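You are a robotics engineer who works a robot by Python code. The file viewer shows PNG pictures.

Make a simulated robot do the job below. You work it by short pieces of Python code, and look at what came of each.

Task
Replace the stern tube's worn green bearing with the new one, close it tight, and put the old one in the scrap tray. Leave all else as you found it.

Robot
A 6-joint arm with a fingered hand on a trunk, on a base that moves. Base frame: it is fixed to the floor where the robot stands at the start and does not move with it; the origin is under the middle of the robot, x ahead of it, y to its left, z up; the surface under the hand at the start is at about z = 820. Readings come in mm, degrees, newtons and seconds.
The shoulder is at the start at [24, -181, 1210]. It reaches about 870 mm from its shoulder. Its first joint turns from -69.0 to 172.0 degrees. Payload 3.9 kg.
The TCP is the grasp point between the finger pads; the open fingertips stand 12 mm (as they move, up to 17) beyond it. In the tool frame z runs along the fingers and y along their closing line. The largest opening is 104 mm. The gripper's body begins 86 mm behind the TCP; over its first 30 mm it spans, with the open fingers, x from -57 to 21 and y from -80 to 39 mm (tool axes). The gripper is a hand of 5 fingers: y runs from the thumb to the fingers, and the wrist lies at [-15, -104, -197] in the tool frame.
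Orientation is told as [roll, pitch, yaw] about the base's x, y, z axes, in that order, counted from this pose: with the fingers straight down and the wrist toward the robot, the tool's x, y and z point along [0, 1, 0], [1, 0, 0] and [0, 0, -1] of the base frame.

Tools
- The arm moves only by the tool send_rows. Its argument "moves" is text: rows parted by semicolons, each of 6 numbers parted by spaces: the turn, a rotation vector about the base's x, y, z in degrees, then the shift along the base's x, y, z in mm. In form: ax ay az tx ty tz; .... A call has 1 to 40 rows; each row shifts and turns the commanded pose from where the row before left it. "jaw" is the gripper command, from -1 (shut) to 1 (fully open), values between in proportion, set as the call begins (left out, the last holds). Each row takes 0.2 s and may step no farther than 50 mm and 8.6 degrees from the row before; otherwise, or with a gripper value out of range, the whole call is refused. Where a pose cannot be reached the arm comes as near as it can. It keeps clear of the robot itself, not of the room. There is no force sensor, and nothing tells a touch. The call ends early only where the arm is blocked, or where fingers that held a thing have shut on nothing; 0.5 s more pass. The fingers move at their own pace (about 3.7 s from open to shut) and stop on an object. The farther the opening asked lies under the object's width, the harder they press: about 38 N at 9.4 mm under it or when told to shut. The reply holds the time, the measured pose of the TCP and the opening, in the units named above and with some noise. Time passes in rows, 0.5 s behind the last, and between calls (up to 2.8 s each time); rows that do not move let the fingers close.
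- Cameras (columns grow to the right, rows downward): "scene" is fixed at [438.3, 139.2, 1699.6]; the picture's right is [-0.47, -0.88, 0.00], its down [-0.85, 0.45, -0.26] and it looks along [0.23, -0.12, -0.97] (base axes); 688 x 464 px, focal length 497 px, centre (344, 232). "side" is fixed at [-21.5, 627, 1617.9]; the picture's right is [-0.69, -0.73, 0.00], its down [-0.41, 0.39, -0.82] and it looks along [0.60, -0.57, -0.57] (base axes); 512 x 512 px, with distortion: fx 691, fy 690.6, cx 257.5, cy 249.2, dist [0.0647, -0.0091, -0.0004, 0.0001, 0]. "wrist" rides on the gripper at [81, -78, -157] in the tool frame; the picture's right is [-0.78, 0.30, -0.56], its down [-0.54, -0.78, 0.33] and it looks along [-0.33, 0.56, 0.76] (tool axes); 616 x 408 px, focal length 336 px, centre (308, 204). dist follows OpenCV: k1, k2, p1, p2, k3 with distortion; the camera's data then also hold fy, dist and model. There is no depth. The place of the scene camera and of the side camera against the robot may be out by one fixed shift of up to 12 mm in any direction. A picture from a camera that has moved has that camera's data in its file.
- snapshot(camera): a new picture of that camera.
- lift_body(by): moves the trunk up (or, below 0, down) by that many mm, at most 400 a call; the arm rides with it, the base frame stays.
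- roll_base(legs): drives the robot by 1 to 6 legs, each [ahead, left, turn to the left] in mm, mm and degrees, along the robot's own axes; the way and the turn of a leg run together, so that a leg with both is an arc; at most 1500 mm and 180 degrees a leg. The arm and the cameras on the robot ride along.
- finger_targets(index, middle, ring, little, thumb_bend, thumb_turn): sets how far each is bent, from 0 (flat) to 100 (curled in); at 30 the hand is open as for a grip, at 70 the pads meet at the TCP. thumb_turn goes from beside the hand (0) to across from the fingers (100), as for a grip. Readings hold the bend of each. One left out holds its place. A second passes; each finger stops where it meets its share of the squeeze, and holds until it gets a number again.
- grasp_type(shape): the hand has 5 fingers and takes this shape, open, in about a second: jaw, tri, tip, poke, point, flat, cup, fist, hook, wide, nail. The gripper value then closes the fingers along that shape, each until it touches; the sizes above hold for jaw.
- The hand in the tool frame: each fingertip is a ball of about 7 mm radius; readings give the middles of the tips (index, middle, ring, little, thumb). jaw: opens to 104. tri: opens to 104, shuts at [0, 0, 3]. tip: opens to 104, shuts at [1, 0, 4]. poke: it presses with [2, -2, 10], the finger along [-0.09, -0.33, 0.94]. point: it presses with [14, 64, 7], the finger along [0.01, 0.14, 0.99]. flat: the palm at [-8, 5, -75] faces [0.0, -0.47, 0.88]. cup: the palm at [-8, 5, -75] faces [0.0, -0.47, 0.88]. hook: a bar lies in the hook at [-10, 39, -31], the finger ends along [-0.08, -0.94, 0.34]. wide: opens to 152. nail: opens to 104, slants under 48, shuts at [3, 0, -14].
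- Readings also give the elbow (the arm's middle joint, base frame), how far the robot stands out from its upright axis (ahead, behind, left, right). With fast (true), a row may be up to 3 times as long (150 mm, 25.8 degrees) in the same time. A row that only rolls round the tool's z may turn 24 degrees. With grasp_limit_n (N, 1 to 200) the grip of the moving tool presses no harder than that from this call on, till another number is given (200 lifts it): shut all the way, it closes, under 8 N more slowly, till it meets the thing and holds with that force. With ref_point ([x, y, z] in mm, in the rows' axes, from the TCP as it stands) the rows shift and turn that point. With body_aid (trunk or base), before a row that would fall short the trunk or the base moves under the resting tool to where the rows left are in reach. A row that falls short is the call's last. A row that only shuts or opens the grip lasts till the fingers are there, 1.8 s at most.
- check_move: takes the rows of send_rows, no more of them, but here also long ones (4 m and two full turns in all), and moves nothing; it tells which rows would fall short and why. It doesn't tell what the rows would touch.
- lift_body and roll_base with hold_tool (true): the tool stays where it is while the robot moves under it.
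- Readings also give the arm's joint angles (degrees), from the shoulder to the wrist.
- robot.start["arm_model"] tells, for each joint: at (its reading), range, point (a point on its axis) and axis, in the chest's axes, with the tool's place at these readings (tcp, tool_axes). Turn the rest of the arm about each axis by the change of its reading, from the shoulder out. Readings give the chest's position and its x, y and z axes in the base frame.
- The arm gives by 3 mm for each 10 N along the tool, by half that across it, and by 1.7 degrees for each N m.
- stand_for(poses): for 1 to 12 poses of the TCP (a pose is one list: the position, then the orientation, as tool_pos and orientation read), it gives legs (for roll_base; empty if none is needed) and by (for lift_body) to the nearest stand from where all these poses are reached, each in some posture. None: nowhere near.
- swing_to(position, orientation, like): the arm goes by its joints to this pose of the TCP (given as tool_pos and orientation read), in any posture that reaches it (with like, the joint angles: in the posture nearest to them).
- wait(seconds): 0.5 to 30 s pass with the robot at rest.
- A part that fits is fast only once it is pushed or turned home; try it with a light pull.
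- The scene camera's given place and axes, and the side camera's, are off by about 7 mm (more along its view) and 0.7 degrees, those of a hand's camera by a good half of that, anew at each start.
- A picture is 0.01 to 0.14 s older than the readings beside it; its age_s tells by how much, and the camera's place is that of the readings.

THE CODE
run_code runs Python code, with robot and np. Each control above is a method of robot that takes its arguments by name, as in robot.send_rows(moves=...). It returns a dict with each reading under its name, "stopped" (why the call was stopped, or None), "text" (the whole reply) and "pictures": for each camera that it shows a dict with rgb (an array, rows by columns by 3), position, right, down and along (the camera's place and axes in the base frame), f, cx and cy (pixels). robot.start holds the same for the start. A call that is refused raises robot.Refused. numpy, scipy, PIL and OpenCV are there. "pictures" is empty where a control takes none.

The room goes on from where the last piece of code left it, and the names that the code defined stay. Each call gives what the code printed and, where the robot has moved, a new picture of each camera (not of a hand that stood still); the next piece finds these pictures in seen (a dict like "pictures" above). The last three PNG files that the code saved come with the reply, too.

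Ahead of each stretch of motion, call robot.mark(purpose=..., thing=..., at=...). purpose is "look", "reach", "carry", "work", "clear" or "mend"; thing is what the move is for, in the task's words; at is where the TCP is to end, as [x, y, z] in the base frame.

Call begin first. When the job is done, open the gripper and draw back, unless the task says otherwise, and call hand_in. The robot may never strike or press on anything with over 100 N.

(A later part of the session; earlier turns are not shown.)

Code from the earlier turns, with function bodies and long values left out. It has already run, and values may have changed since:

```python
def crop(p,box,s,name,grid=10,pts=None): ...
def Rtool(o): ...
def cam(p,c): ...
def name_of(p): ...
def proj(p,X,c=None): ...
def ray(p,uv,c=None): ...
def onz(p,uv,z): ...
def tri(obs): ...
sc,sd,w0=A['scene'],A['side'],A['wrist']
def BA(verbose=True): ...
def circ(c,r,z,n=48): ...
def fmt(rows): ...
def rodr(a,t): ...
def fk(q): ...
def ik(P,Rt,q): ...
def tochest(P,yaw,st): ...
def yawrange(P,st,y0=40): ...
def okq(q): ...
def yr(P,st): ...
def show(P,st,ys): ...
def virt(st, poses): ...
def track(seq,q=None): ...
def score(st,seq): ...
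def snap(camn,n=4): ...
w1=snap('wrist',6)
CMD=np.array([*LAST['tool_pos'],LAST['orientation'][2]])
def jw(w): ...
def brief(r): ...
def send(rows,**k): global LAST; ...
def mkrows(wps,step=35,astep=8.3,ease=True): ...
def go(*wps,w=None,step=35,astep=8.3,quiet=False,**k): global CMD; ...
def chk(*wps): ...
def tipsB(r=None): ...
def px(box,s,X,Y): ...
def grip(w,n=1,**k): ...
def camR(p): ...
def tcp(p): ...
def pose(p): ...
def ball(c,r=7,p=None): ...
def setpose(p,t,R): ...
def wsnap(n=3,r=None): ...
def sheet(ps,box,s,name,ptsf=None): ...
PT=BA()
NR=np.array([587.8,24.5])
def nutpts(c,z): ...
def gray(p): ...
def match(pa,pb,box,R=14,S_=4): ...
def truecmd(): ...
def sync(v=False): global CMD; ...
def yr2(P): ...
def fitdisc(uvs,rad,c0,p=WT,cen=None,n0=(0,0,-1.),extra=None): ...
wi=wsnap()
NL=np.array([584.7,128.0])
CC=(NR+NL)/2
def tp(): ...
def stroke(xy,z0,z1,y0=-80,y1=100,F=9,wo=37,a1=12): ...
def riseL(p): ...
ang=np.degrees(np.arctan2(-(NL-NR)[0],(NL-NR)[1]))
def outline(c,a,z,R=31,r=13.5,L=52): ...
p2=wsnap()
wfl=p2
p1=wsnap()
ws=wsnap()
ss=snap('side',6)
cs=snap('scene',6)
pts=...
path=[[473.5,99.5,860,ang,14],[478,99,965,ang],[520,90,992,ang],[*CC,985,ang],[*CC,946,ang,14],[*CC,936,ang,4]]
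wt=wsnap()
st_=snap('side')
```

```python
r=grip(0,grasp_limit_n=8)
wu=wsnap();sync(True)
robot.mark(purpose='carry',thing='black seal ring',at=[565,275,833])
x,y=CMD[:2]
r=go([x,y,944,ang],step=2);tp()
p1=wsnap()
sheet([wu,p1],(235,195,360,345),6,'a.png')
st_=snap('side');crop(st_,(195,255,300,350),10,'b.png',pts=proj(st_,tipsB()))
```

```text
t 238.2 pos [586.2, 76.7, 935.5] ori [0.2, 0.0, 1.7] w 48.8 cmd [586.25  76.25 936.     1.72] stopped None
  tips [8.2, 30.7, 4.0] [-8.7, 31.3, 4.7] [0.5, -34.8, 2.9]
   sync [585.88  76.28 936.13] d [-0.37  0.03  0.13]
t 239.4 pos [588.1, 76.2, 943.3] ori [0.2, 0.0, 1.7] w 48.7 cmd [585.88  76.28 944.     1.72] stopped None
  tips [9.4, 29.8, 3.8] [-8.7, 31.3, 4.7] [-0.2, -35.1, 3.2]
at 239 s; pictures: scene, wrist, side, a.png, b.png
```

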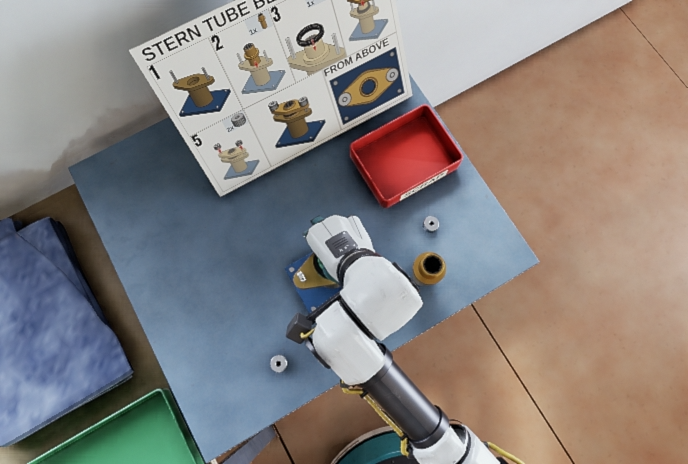

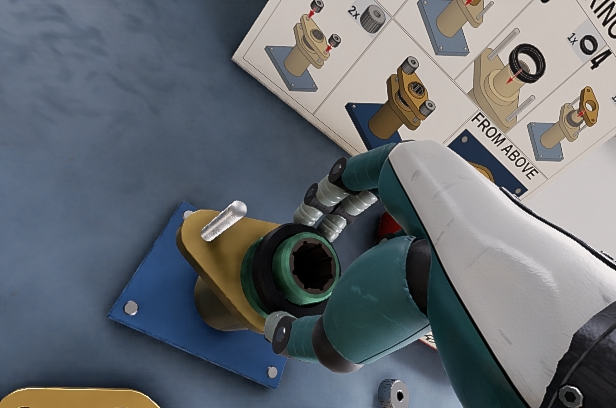

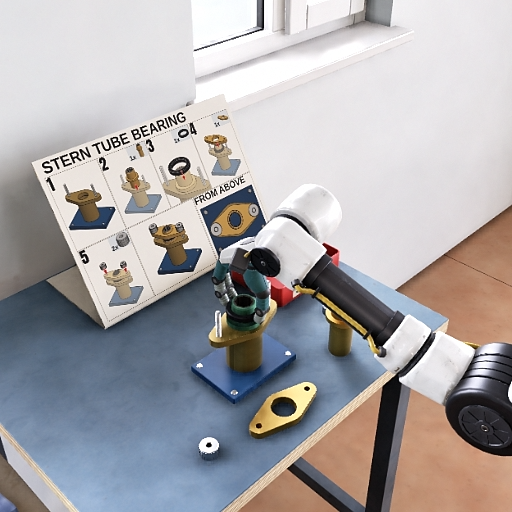

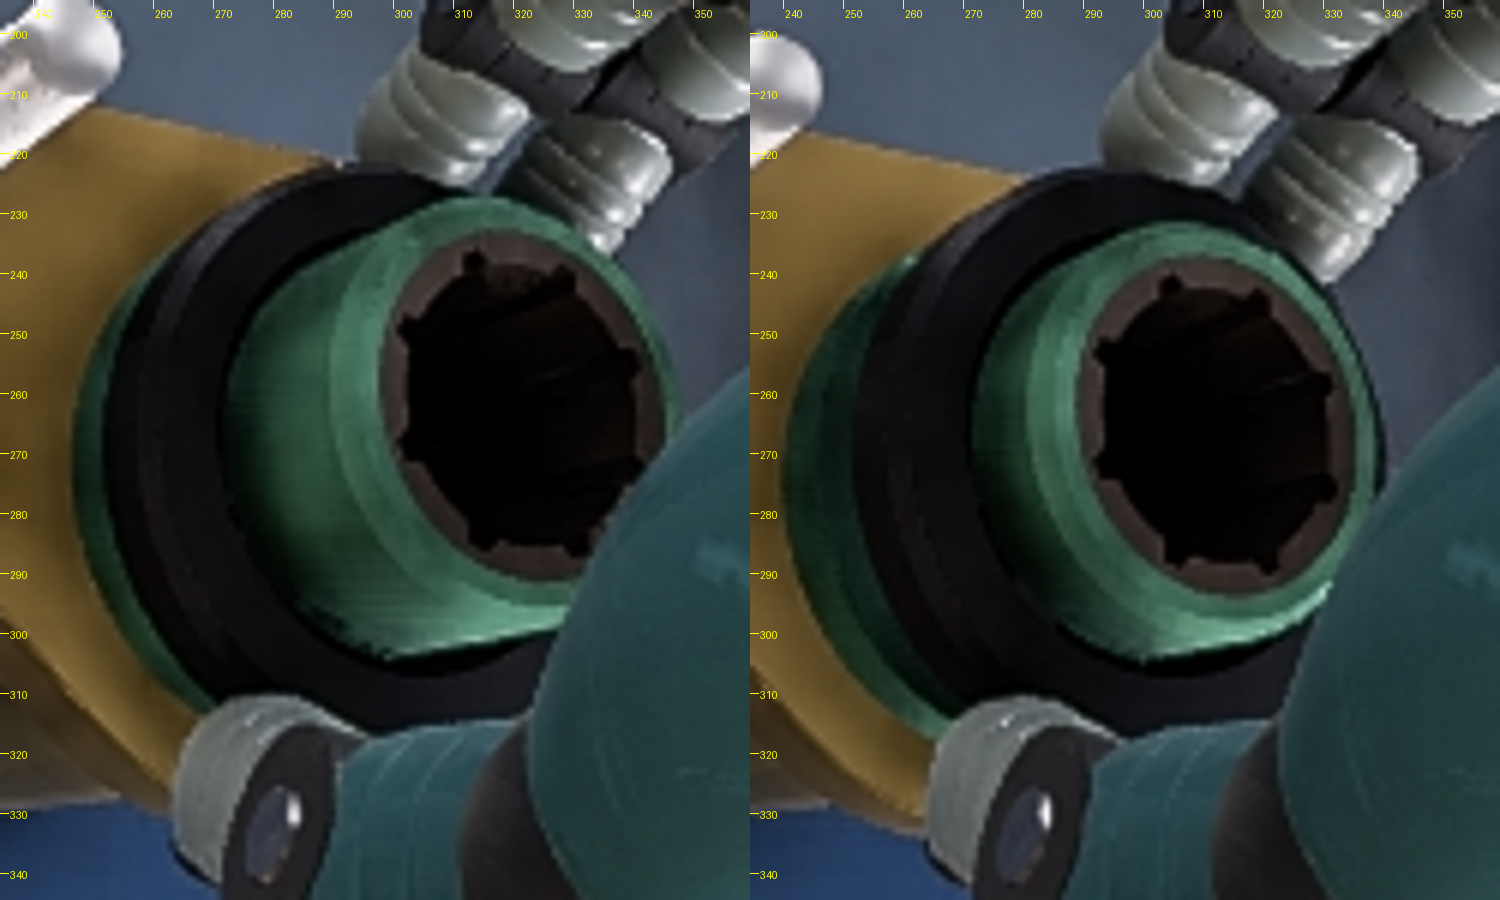

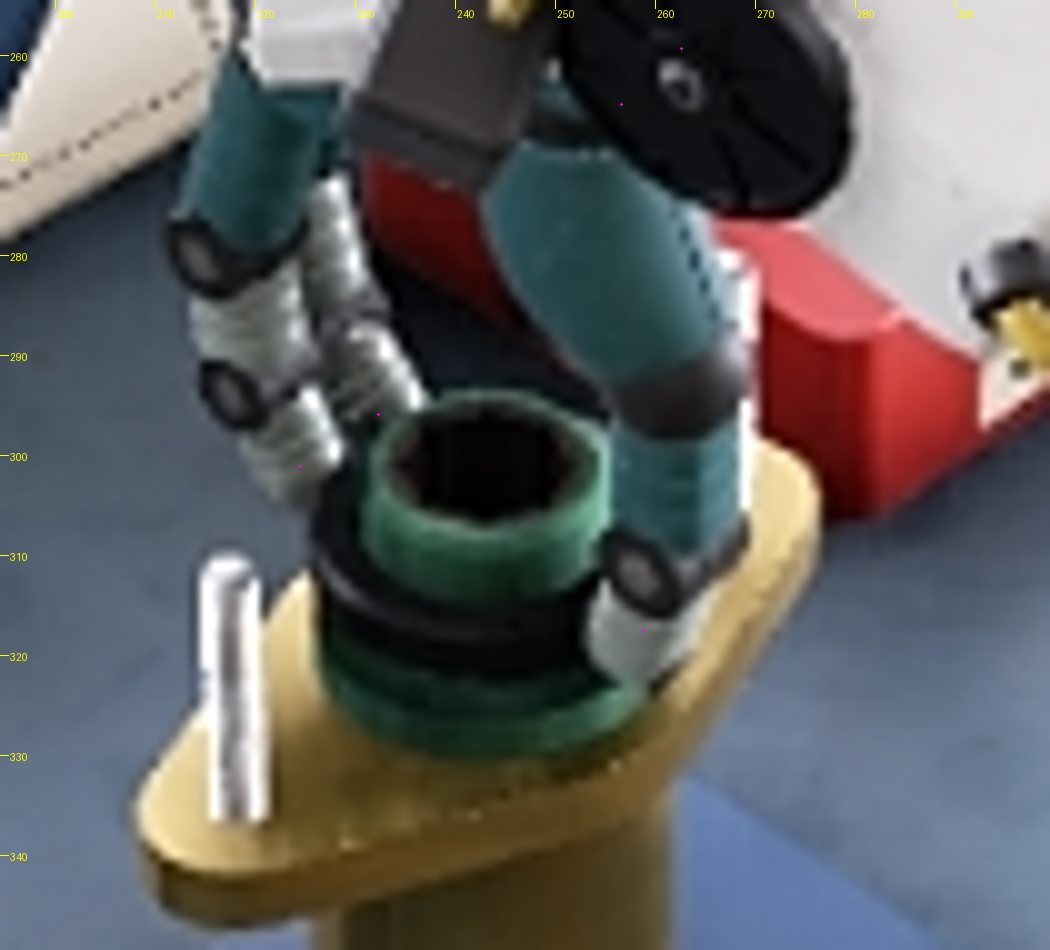

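```python
r=go([x,y,965,ang,3],[x,y,992,ang,9]);tp()
wring=wsnap()
assert r['grip_width']>44
path=[[580,150,994,18],[567,265,975,45],[565,275,940,45],[565,275,848,45,30],[565,275,838,45,5],[565,275,833,45,2.5]]
r=go(*path);tp()
p1=wsnap()
r=grip(66)
wv=wsnap()
sheet([wring,p1,wv],(240,205,355,335),4.4,'a.png',lambda p:proj(p,circ([565,275],26.7,829.5)))
```

```text
t 241.8 pos [587.8, 76.0, 993.1] ori [0.2, 0.0, 1.7] w 48.7 cmd [585.88  76.28 992.     1.72] stopped None
  tips [9.4, 29.8, 3.8] [-8.7, 31.3, 4.7] [-0.2, -35.1, 3.2]
t 245.5 pos [566.2, 275.1, 835.1] ori [0.1, 0.2, 44.8] w 48.8 cmd [565. 275. 833.  45.] stopped None
  tips [9.4, 29.8, 3.8] [-9.4, 29.7, 3.3] [-0.2, -35.1, 3.2]
t 246.9 pos [566.1, 275.2, 835.3] ori [0.1, 0.2, 44.8] w 66.9 cmd [565. 275. 833.  45.] stopped None
  tips [8.7, 39.3, 4.5] [-8.3, 39.7, 4.1] [0.4, -41.6, 3.2]
at 247 s; pictures: scene, wrist, side, a.png
```

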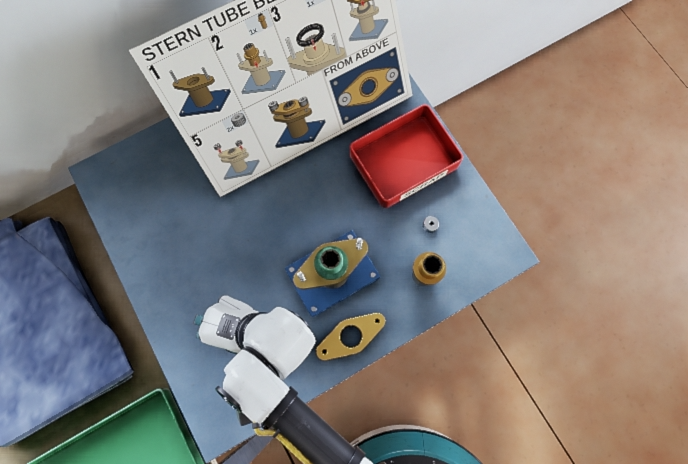

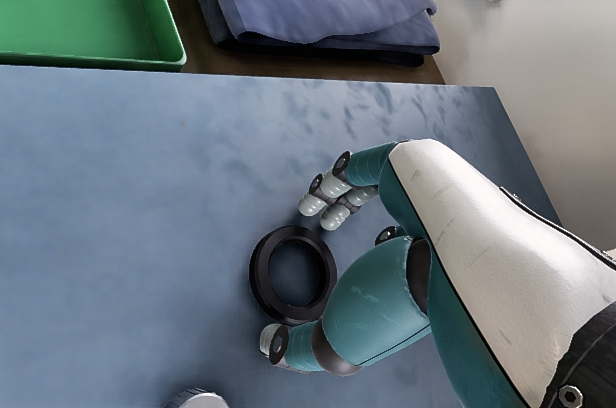

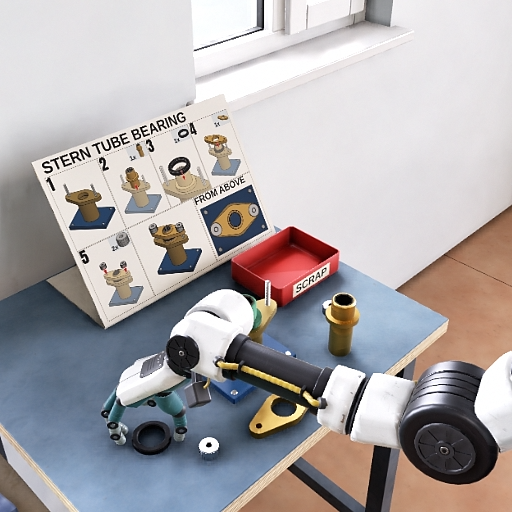

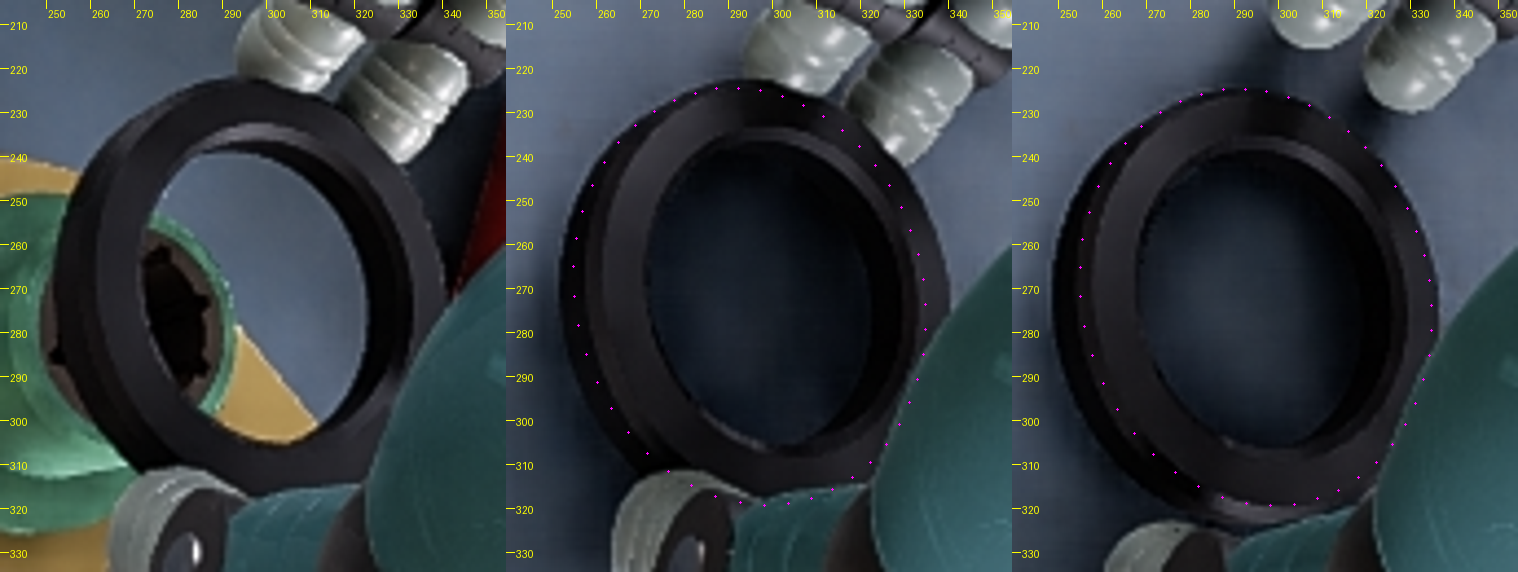

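```python
RING=np.array([565.4,274.7])
robot.mark(purpose='reach',thing='worn green bearing',at=[*CC,941.5])
sync(True)
r=go([565,275,862,45],step=15)
path=[[566,270,965,42],[580,150,995,16],[*CC,990,ang],[*CC,952,ang,14],[*CC,941.8,ang,4]]
chk(*path,[*CC,1030,ang],[650,60,1035,ang],[695,-115,1010,-10],[697,-120,918,-10])
r=go(*path,w=58);tp()
r=grip(0,grasp_limit_n=15)
ww=wsnap();sync(True)
crop(ww,(200,180,380,370),5.5,'a.png',pts=proj(ww,np.vstack([circ(CC,26.7,925),circ(CC,15,951.7),tipsB()])))
print([onz(w1,px((150,60),5,*q),862) for q in[(318,457),(810,780),(675,1180),(70,860)]],[onz(sc,uv,862) for uv in[(350,144),(424,104),(384,201)]])
```

```text
sync [565.59 275.2  833.09] d [0.59 0.2  0.09]
t 247.8 pos [565.0, 275.1, 862.4] ori [0.1, 0.1, 44.8] w 66.9 cmd [565. 275. 862.  45.] stopped None
every row is in reach
t 251.5 pos [585.9, 77.0, 940.8] ori [0.5, -0.1, 1.7] w 58.6 cmd [586.25  76.25 941.8    1.72] stopped None
  tips [8.5, 35.8, 3.9] [-8.7, 36.7, 4.1] [0.4, -37.5, 2.9]
t 253.6 pos [586.3, 76.8, 940.9] ori [0.5, -0.1, 1.6] w 28.2 cmd [586.25  76.25 941.8    1.72] stopped None
  tips [8.9, 21.6, 4.0] [-8.1, 20.4, 3.9] [0.6, -25.3, 2.5]
   sync [586.1   76.31 941.29] d [-0.15  0.06 -0.51]
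[array([774.27, -62.72, 862.  ]), array([ 777.37, -225.3 ,  862.  ]), array([ 654.23, -229.06,  862.  ]), array([650.6 , -66.13, 862.  ])] [array([774.27, -62.73, 862.  ]), array([ 779.55, -223.42,  862.  ]), array([649.43, -63.13, 862.  ])]
at 254 s; pictures: scene, wrist, side, a.png
```

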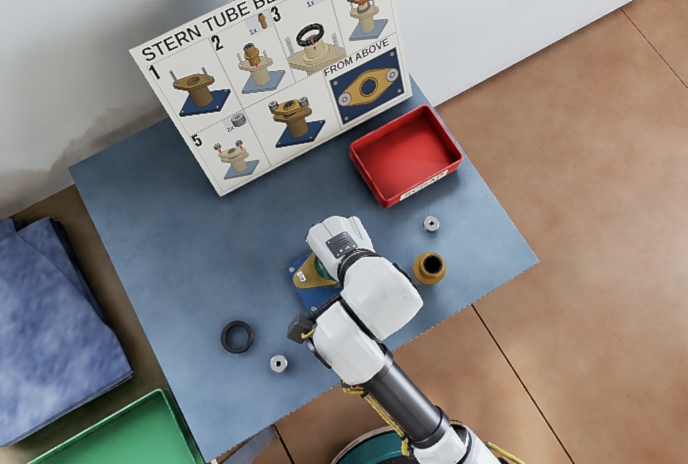

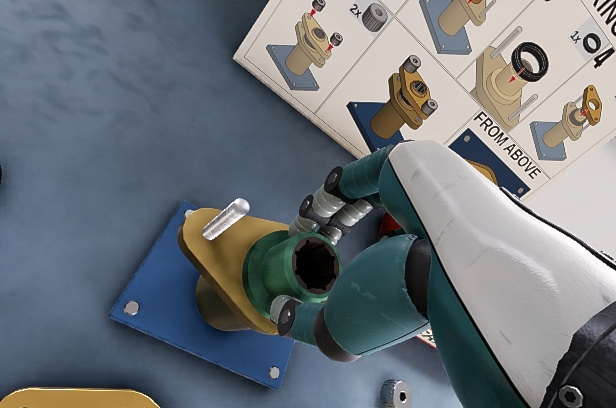

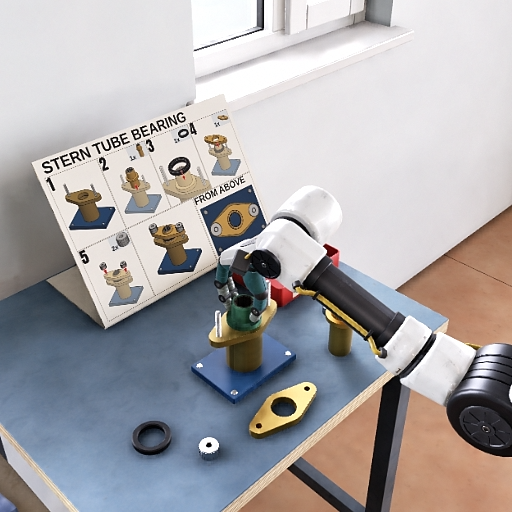

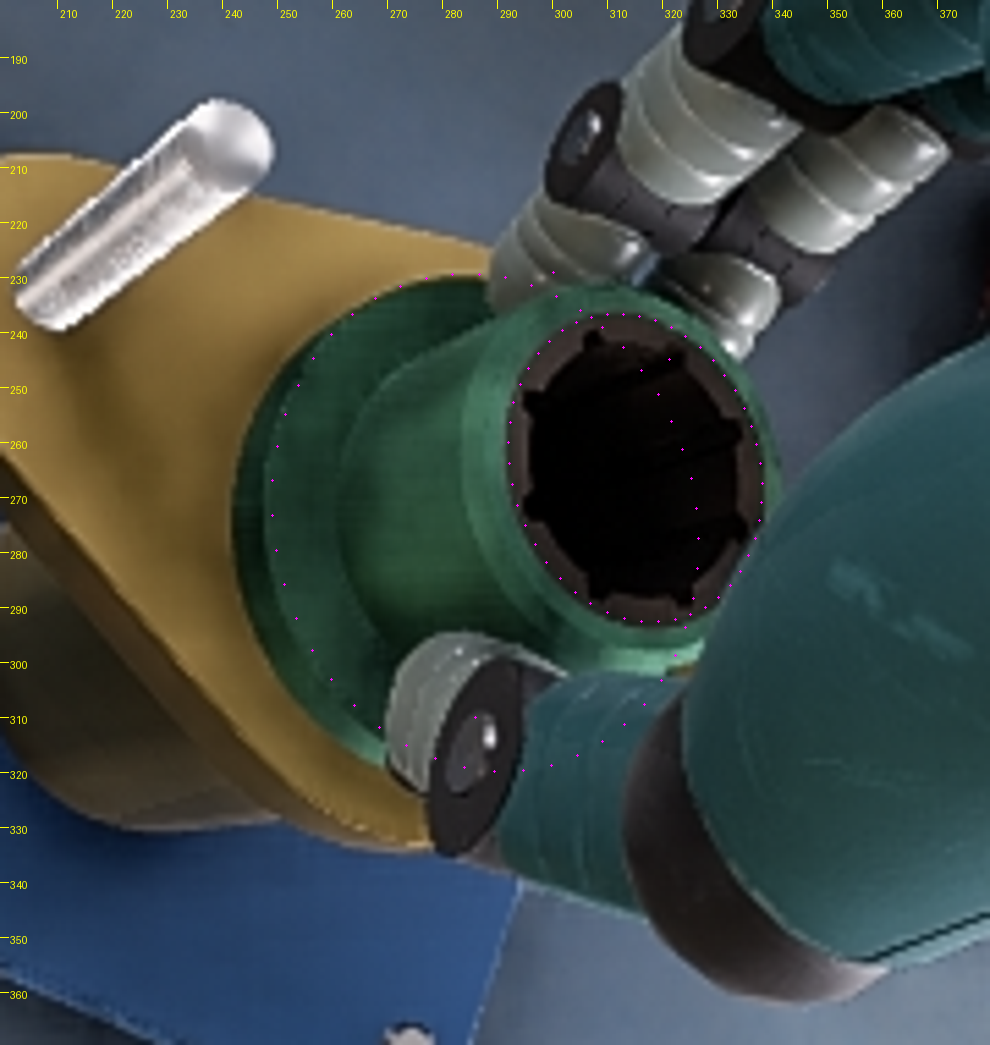

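```python
robot.mark(purpose='carry',thing='worn green bearing',at=[700,-122,918])
x,y=CMD[:2]
r=go([x,y,950,ang],step=2.2);tp()
p1=wsnap();m=match(ww,p1,(284,240,332,292));print(m)
if np.linalg.norm(m[0])<3:
    r=go([x,y,985,ang],step=5);tp()
    p1=wsnap();m=match(ww,p1,(284,240,332,292));print(m)
    if np.linalg.norm(m[0])<3.5:
        r=go([x,y,1030,ang],step=6.5);tp()
p2=wsnap();print(match(ww,p2,(284,240,332,292)))
sheet([p1,p2],(170,195,360,345),4,'a.png')
sx=snap('side',6);crop(sx,(195,225,300,350),8,'b.png',pts=proj(sx,tipsB()))
```

```text
t 255.4 pos [587.7, 76.2, 949.5] ori [0.5, -0.1, 1.7] w 28.1 cmd [586.1   76.31 950.     1.72] stopped None
  tips [8.5, 20.1, 3.9] [-9.2, 21.1, 4.4] [0.6, -25.3, 2.5]
(array([0.25, 0.25]), 0.99)
t 257.2 pos [585.3, 76.9, 985.9] ori [0.5, -0.2, 1.7] w 27.5 cmd [586.1   76.31 985.     1.72] stopped None
  tips [8.5, 20.1, 3.9] [-9.2, 21.1, 4.4] [0.6, -25.3, 2.5]
(array([0.75, 0.5 ]), 0.99)
t 259.0 pos [585.7, 76.8, 1028.9] ori [0.0, 0.2, 1.7] w 27.5 cmd [ 586.1    76.31 1030.      1.72] stopped None
  tips [8.5, 20.1, 3.9] [-9.2, 21.1, 4.4] [0.6, -25.3, 2.5]
(array([0.75, 0.25]), 0.99)
at 259 s; pictures: scene, wrist, side, a.png, b.png
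```

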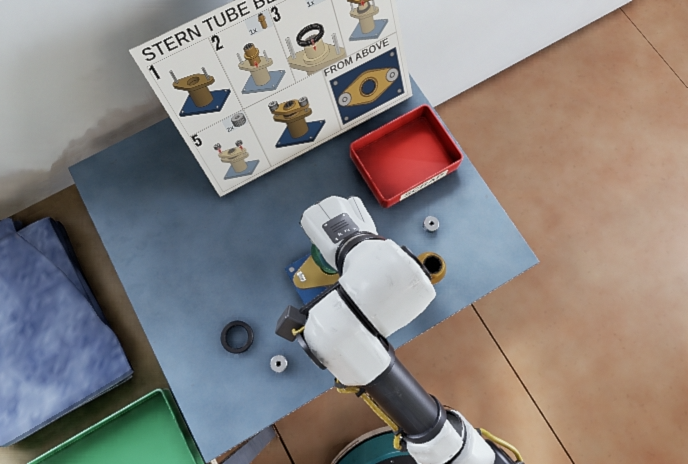

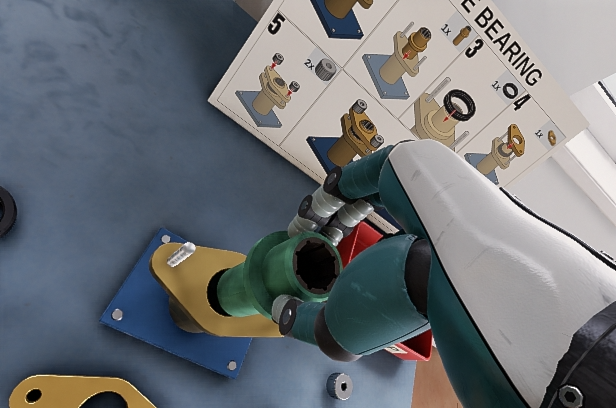

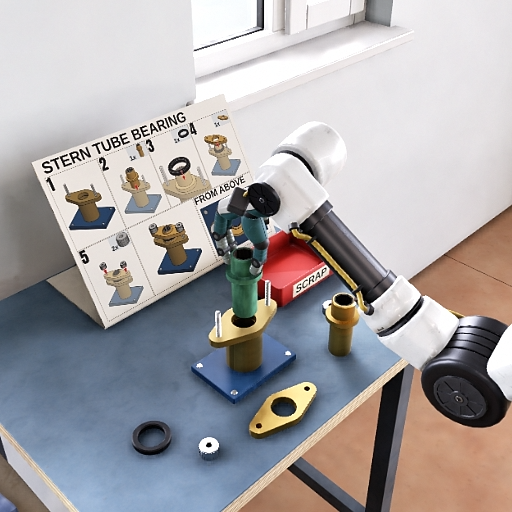

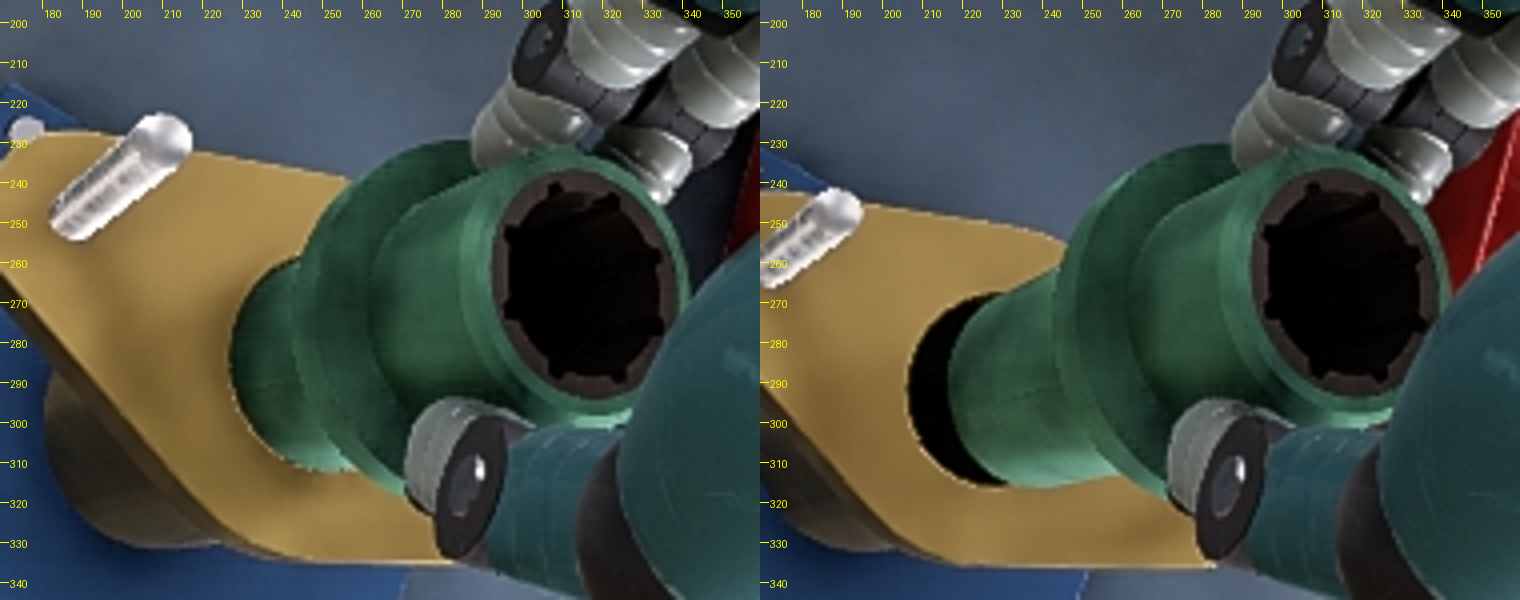

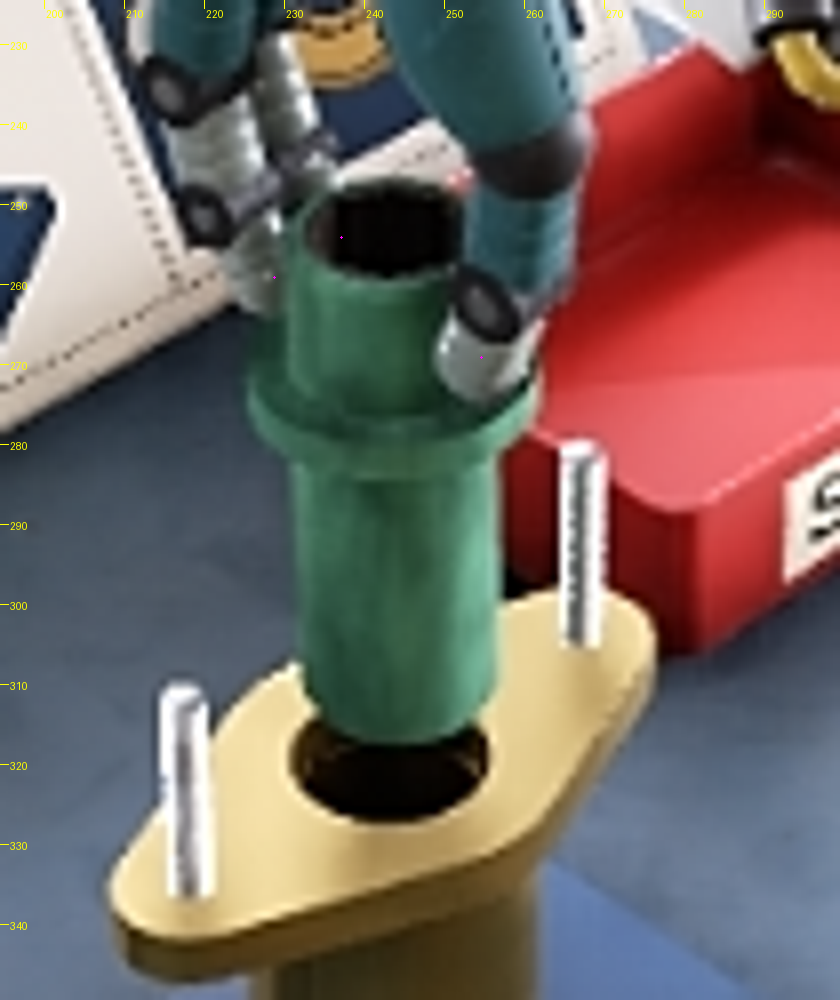

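```python
wold=p2
path=[[600,76,1032,ang,14],[645,65,1033,ang,24],[692,-95,1005,-8,30],[697,-120,975,-10,22],[697,-120,930,-10,16],[697,-120,921,-10,4.5]]
chk(*path,[697,-120,914,-10])
r=go(*path);tp();p1=wsnap()
r=go([697,-120,916,-10],step=1.7);tp();p2=wsnap()
print(match(wold,p1,(284,240,332,292)),match(p1,p2,(284,240,332,292)))
sheet([p1,p2],(170,195,360,345),4,'a.png')
sx=snap('side',6);crop(sx,(225,190,345,310),8,'b.png',pts=proj(sx,circ([697,-120],18.5,823)))
```

```text
every row is in reach
t 263.2 pos [696.9, -119.4, 919.8] ori [0.3, 0.2, -10.2] w 27.3 cmd [ 697. -120.  921.  -10.] stopped None
  tips [8.5, 20.1, 3.9] [-9.2, 21.1, 4.4] [0.6, -25.3, 2.5]
t 264.1 pos [697.4, -119.9, 917.5] ori [0.3, 0.1, -10.2] w 27.3 cmd [ 697. -120.  916.  -10.] stopped None
  tips [8.5, 20.1, 3.9] [-9.2, 21.1, 4.4] [0.6, -25.3, 2.5]
(array([-0.25, -0.25]), 0.94) (array([0.25, 0.  ]), 0.99)
at 264 s; pictures: scene, wrist, side, a.png, b.png
```

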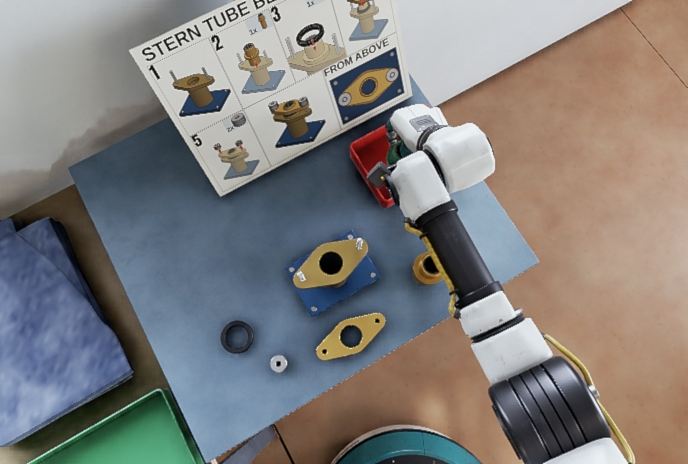

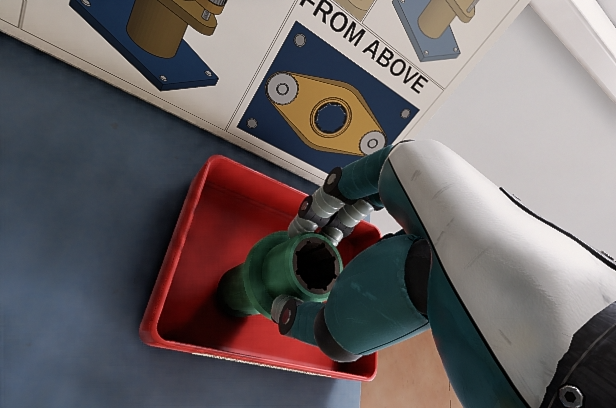

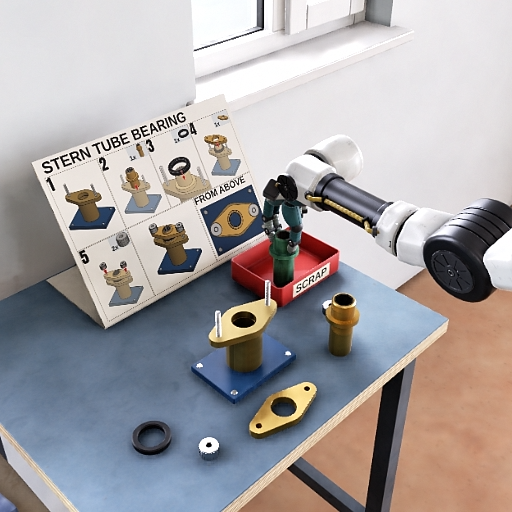

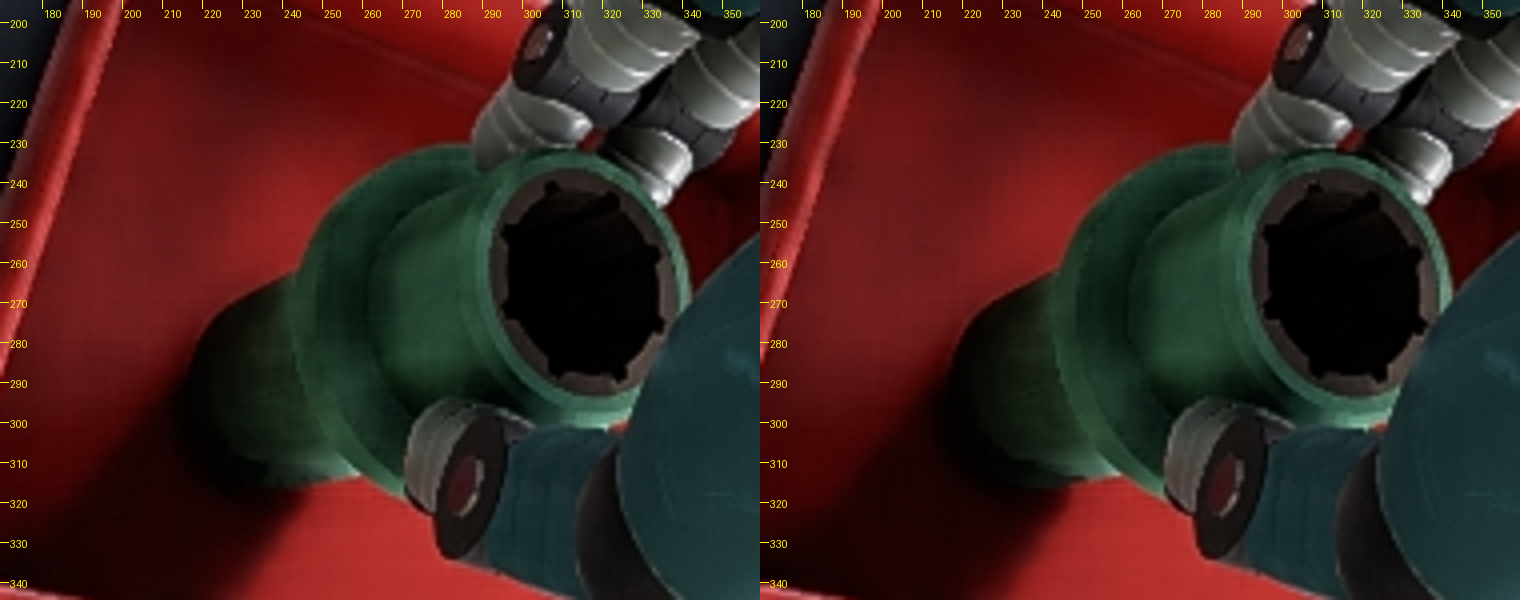

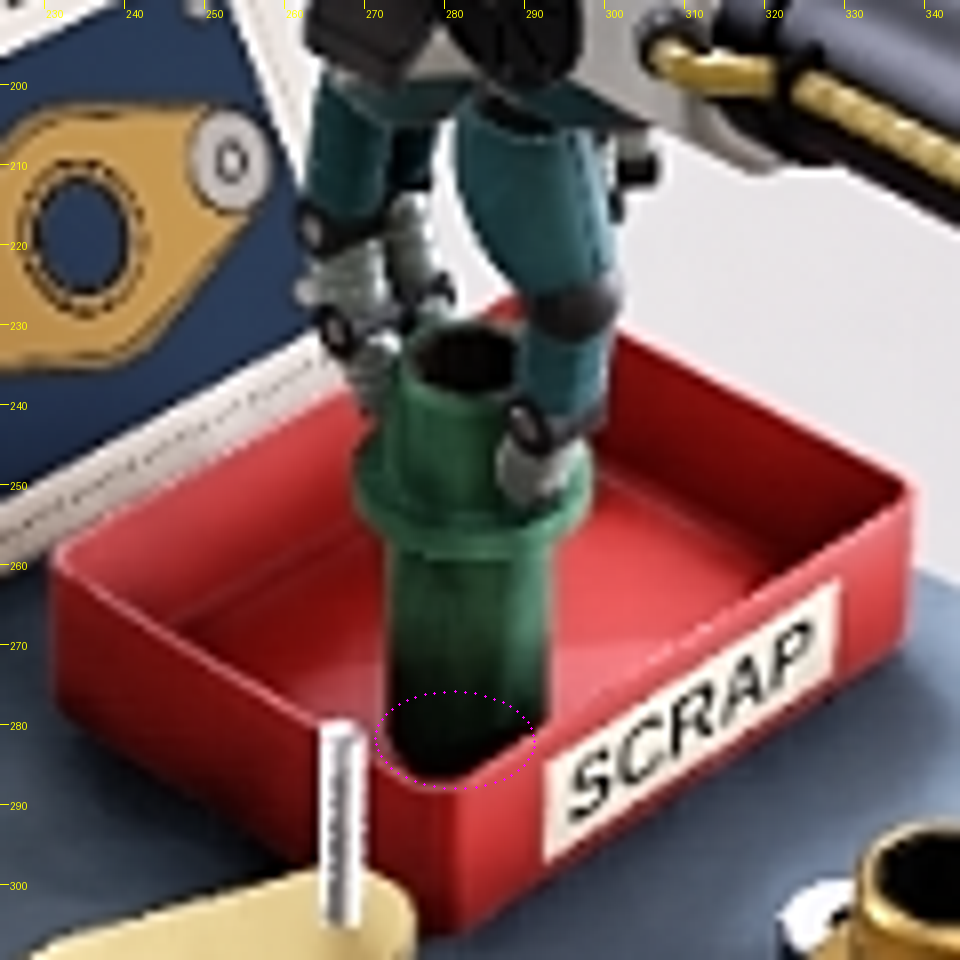

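```python
robot.mark(purpose='clear',thing='worn green bearing',at=[697,-120,960])
r=grip(58)
p3=wsnap();print(match(p2,p3,(284,240,332,292)))
sync(True)
NB=np.array([505.8,-63.3])
path=[[697,-120,955,-10,13]]
r=go(*path)
robot.mark(purpose='reach',thing='new bearing',at=[*NB,915])
path=[[670,-112,972,-8,25],[530,-70,975,0],[*NB,962,ang,16],[*NB,925,ang,13],[*NB,915.3,ang,4]]
chk(*path,[*NB,1030,ang],[520,70,1032,ang],[*CC,1030,ang])
r=go(*path);tp()
wx=wsnap()
crop(wx,(200,180,380,370),5.5,'a.png',pts=proj(wx,np.vstack([circ(NB,26.7,899),circ(NB,15,925.7),tipsB()])))
```

```text
t 265.6 pos [696.7, -119.1, 916.2] ori [0.3, 0.2, -10.2] w 60.5 cmd [ 697. -120.  916.  -10.] stopped None
  tips [9.2, 37.3, 4.6] [-7.9, 36.0, 3.3] [0.3, -37.8, 2.6]
(array([3., 1.]), 0.98)
   sync [ 696.66 -120.46  915.78] d [-0.34 -0.46 -0.22]
t 267.5 pos [699.2, -119.2, 954.7] ori [0.4, 0.3, -10.2] w 60.5 cmd [ 697. -120.  955.  -10.] stopped None
every row is in reach
t 271.5 pos [505.9, -62.3, 916.9] ori [0.1, 0.2, 1.6] w 60.5 cmd [505.8  -63.3  915.3    1.72] stopped None
  tips [8.5, 35.8, 3.6] [-7.9, 36.0, 3.3] [0.3, -37.8, 2.6]
at 271 s; pictures: scene, wrist, side, a.png
```

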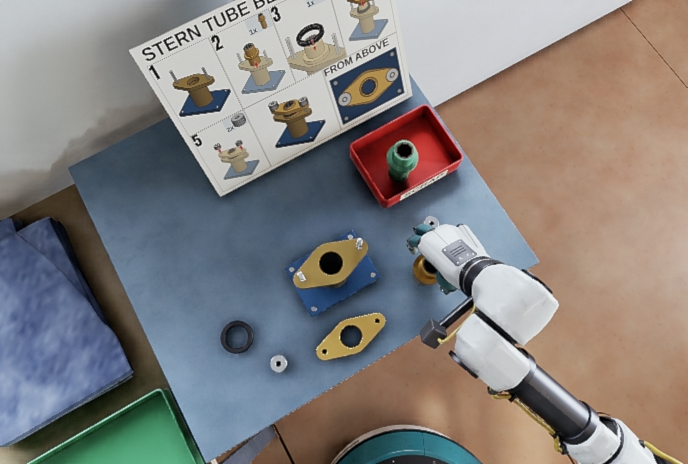

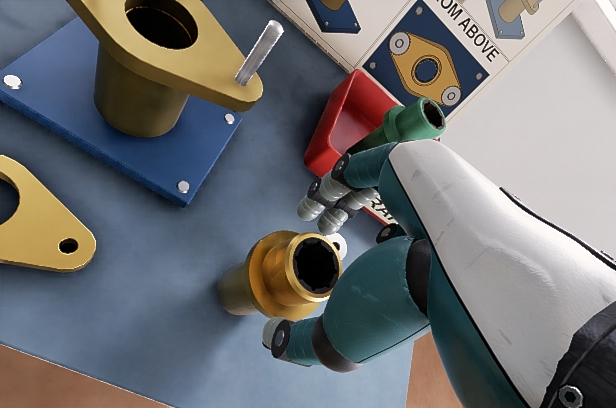

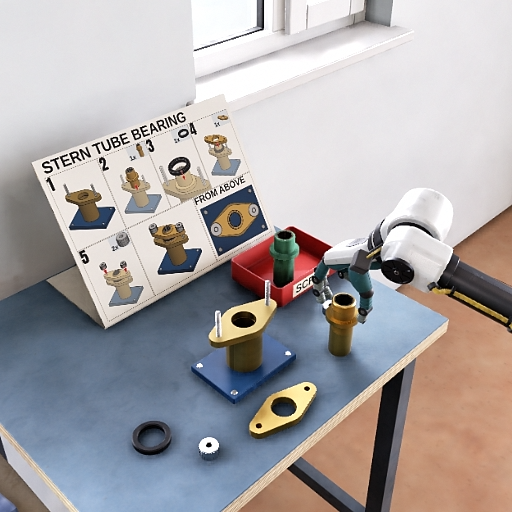

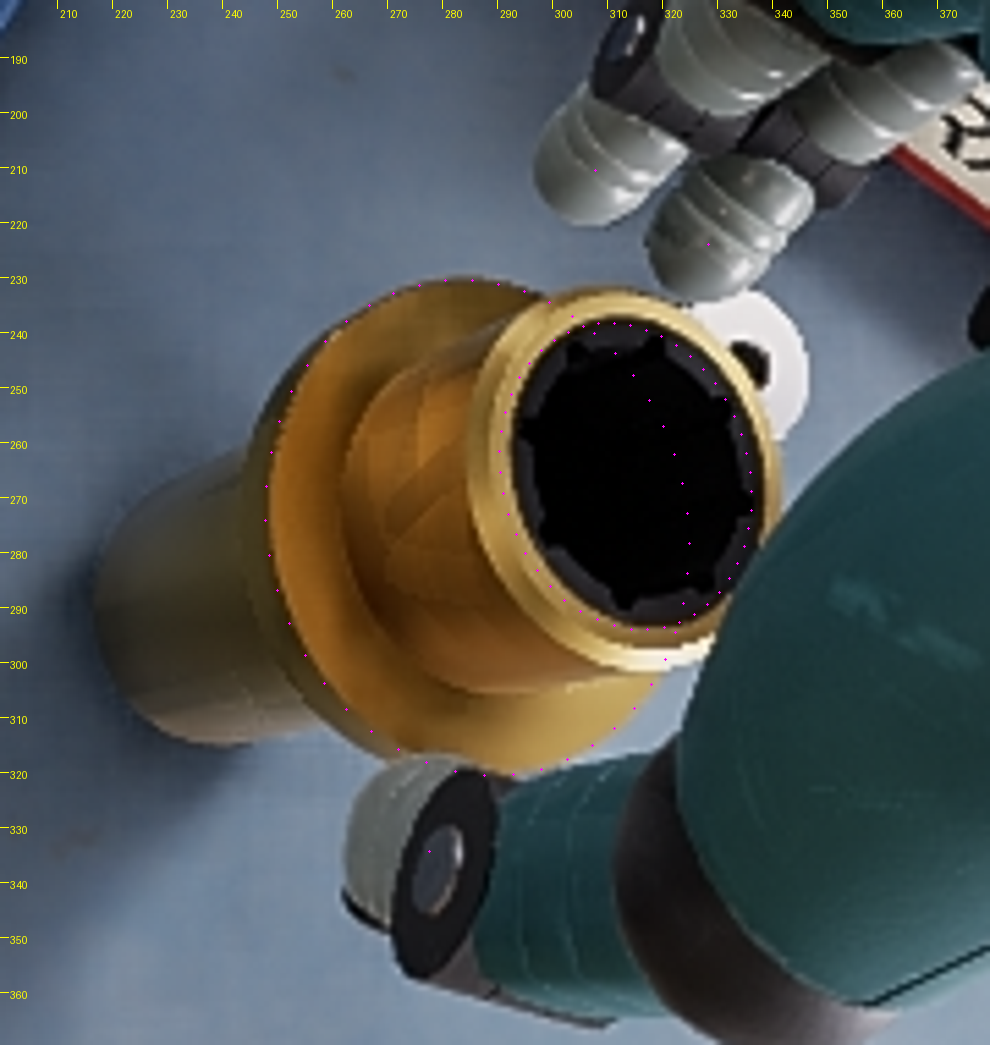

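```python
r=grip(0,grasp_limit_n=15)
p1=wsnap();print(match(wx,p1,(284,240,332,292)),match(wx,p1,(214,265,245,318)));sync(True)
robot.mark(purpose='carry',thing='new bearing',at=[*CC,941])
x,y=CMD[:2]
r=go([x,y,922,ang,3.5],[x,y,945,ang,12]);tp()
p2=wsnap();m=match(p1,p2,(284,240,332,292));print(m);assert np.linalg.norm(m[0])<3
r=go([508,-45,1005,ang,25],[520,45,1034,ang,28],[545,74,1034,ang,20],[*CC,1030,ang,14],[*CC,1021,ang,4.5]);tp()
wy=wsnap(6);sy=snap('side',6)
print(match(p1,wy,(284,240,332,292)))
sheet([wold,wy],(195,225,345,335),5,'a.png',lambda p:proj(p,circ(CC,19.3,917.5)))
crop(sy,(205,235,285,345),9,'b.png',pts=proj(sy,circ(CC,19.3,917.5)))
```

```text
t 273.4 pos [506.2, -62.2, 916.6] ori [0.1, 0.2, 1.6] w 28.0 cmd [505.8  -63.3  915.3    1.72] stopped None
  tips [8.6, 20.4, 4.3] [-8.7, 20.3, 4.0] [0.3, -25.1, 3.1]
(array([0.  , 1.25]), 0.99) (array([0.  , 0.75]), 0.99)
   sync [506.24 -63.35 915.3 ] d [ 0.44 -0.05 -0.  ]
t 274.8 pos [504.9, -62.7, 944.1] ori [0.2, 0.2, 1.5] w 27.8 cmd [506.24 -63.35 945.     1.72] stopped None
  tips [8.6, 20.4, 4.3] [-8.7, 20.3, 4.0] [0.3, -25.1, 3.1]
(array([0.  , 0.25]), 0.99)
t 278.5 pos [588.1, 76.2, 1020.6] ori [0.2, 0.2, 1.6] w 27.6 cmd [ 586.25   76.25 1021.      1.72] stopped None
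  tips [8.6, 20.4, 4.3] [-8.7, 20.3, 4.0] [0.3, -25.1, 3.1]
(array([0.25, 0.5 ]), 0.97)
at 279 s; pictures: scene, wrist, side, a.png, b.png
```

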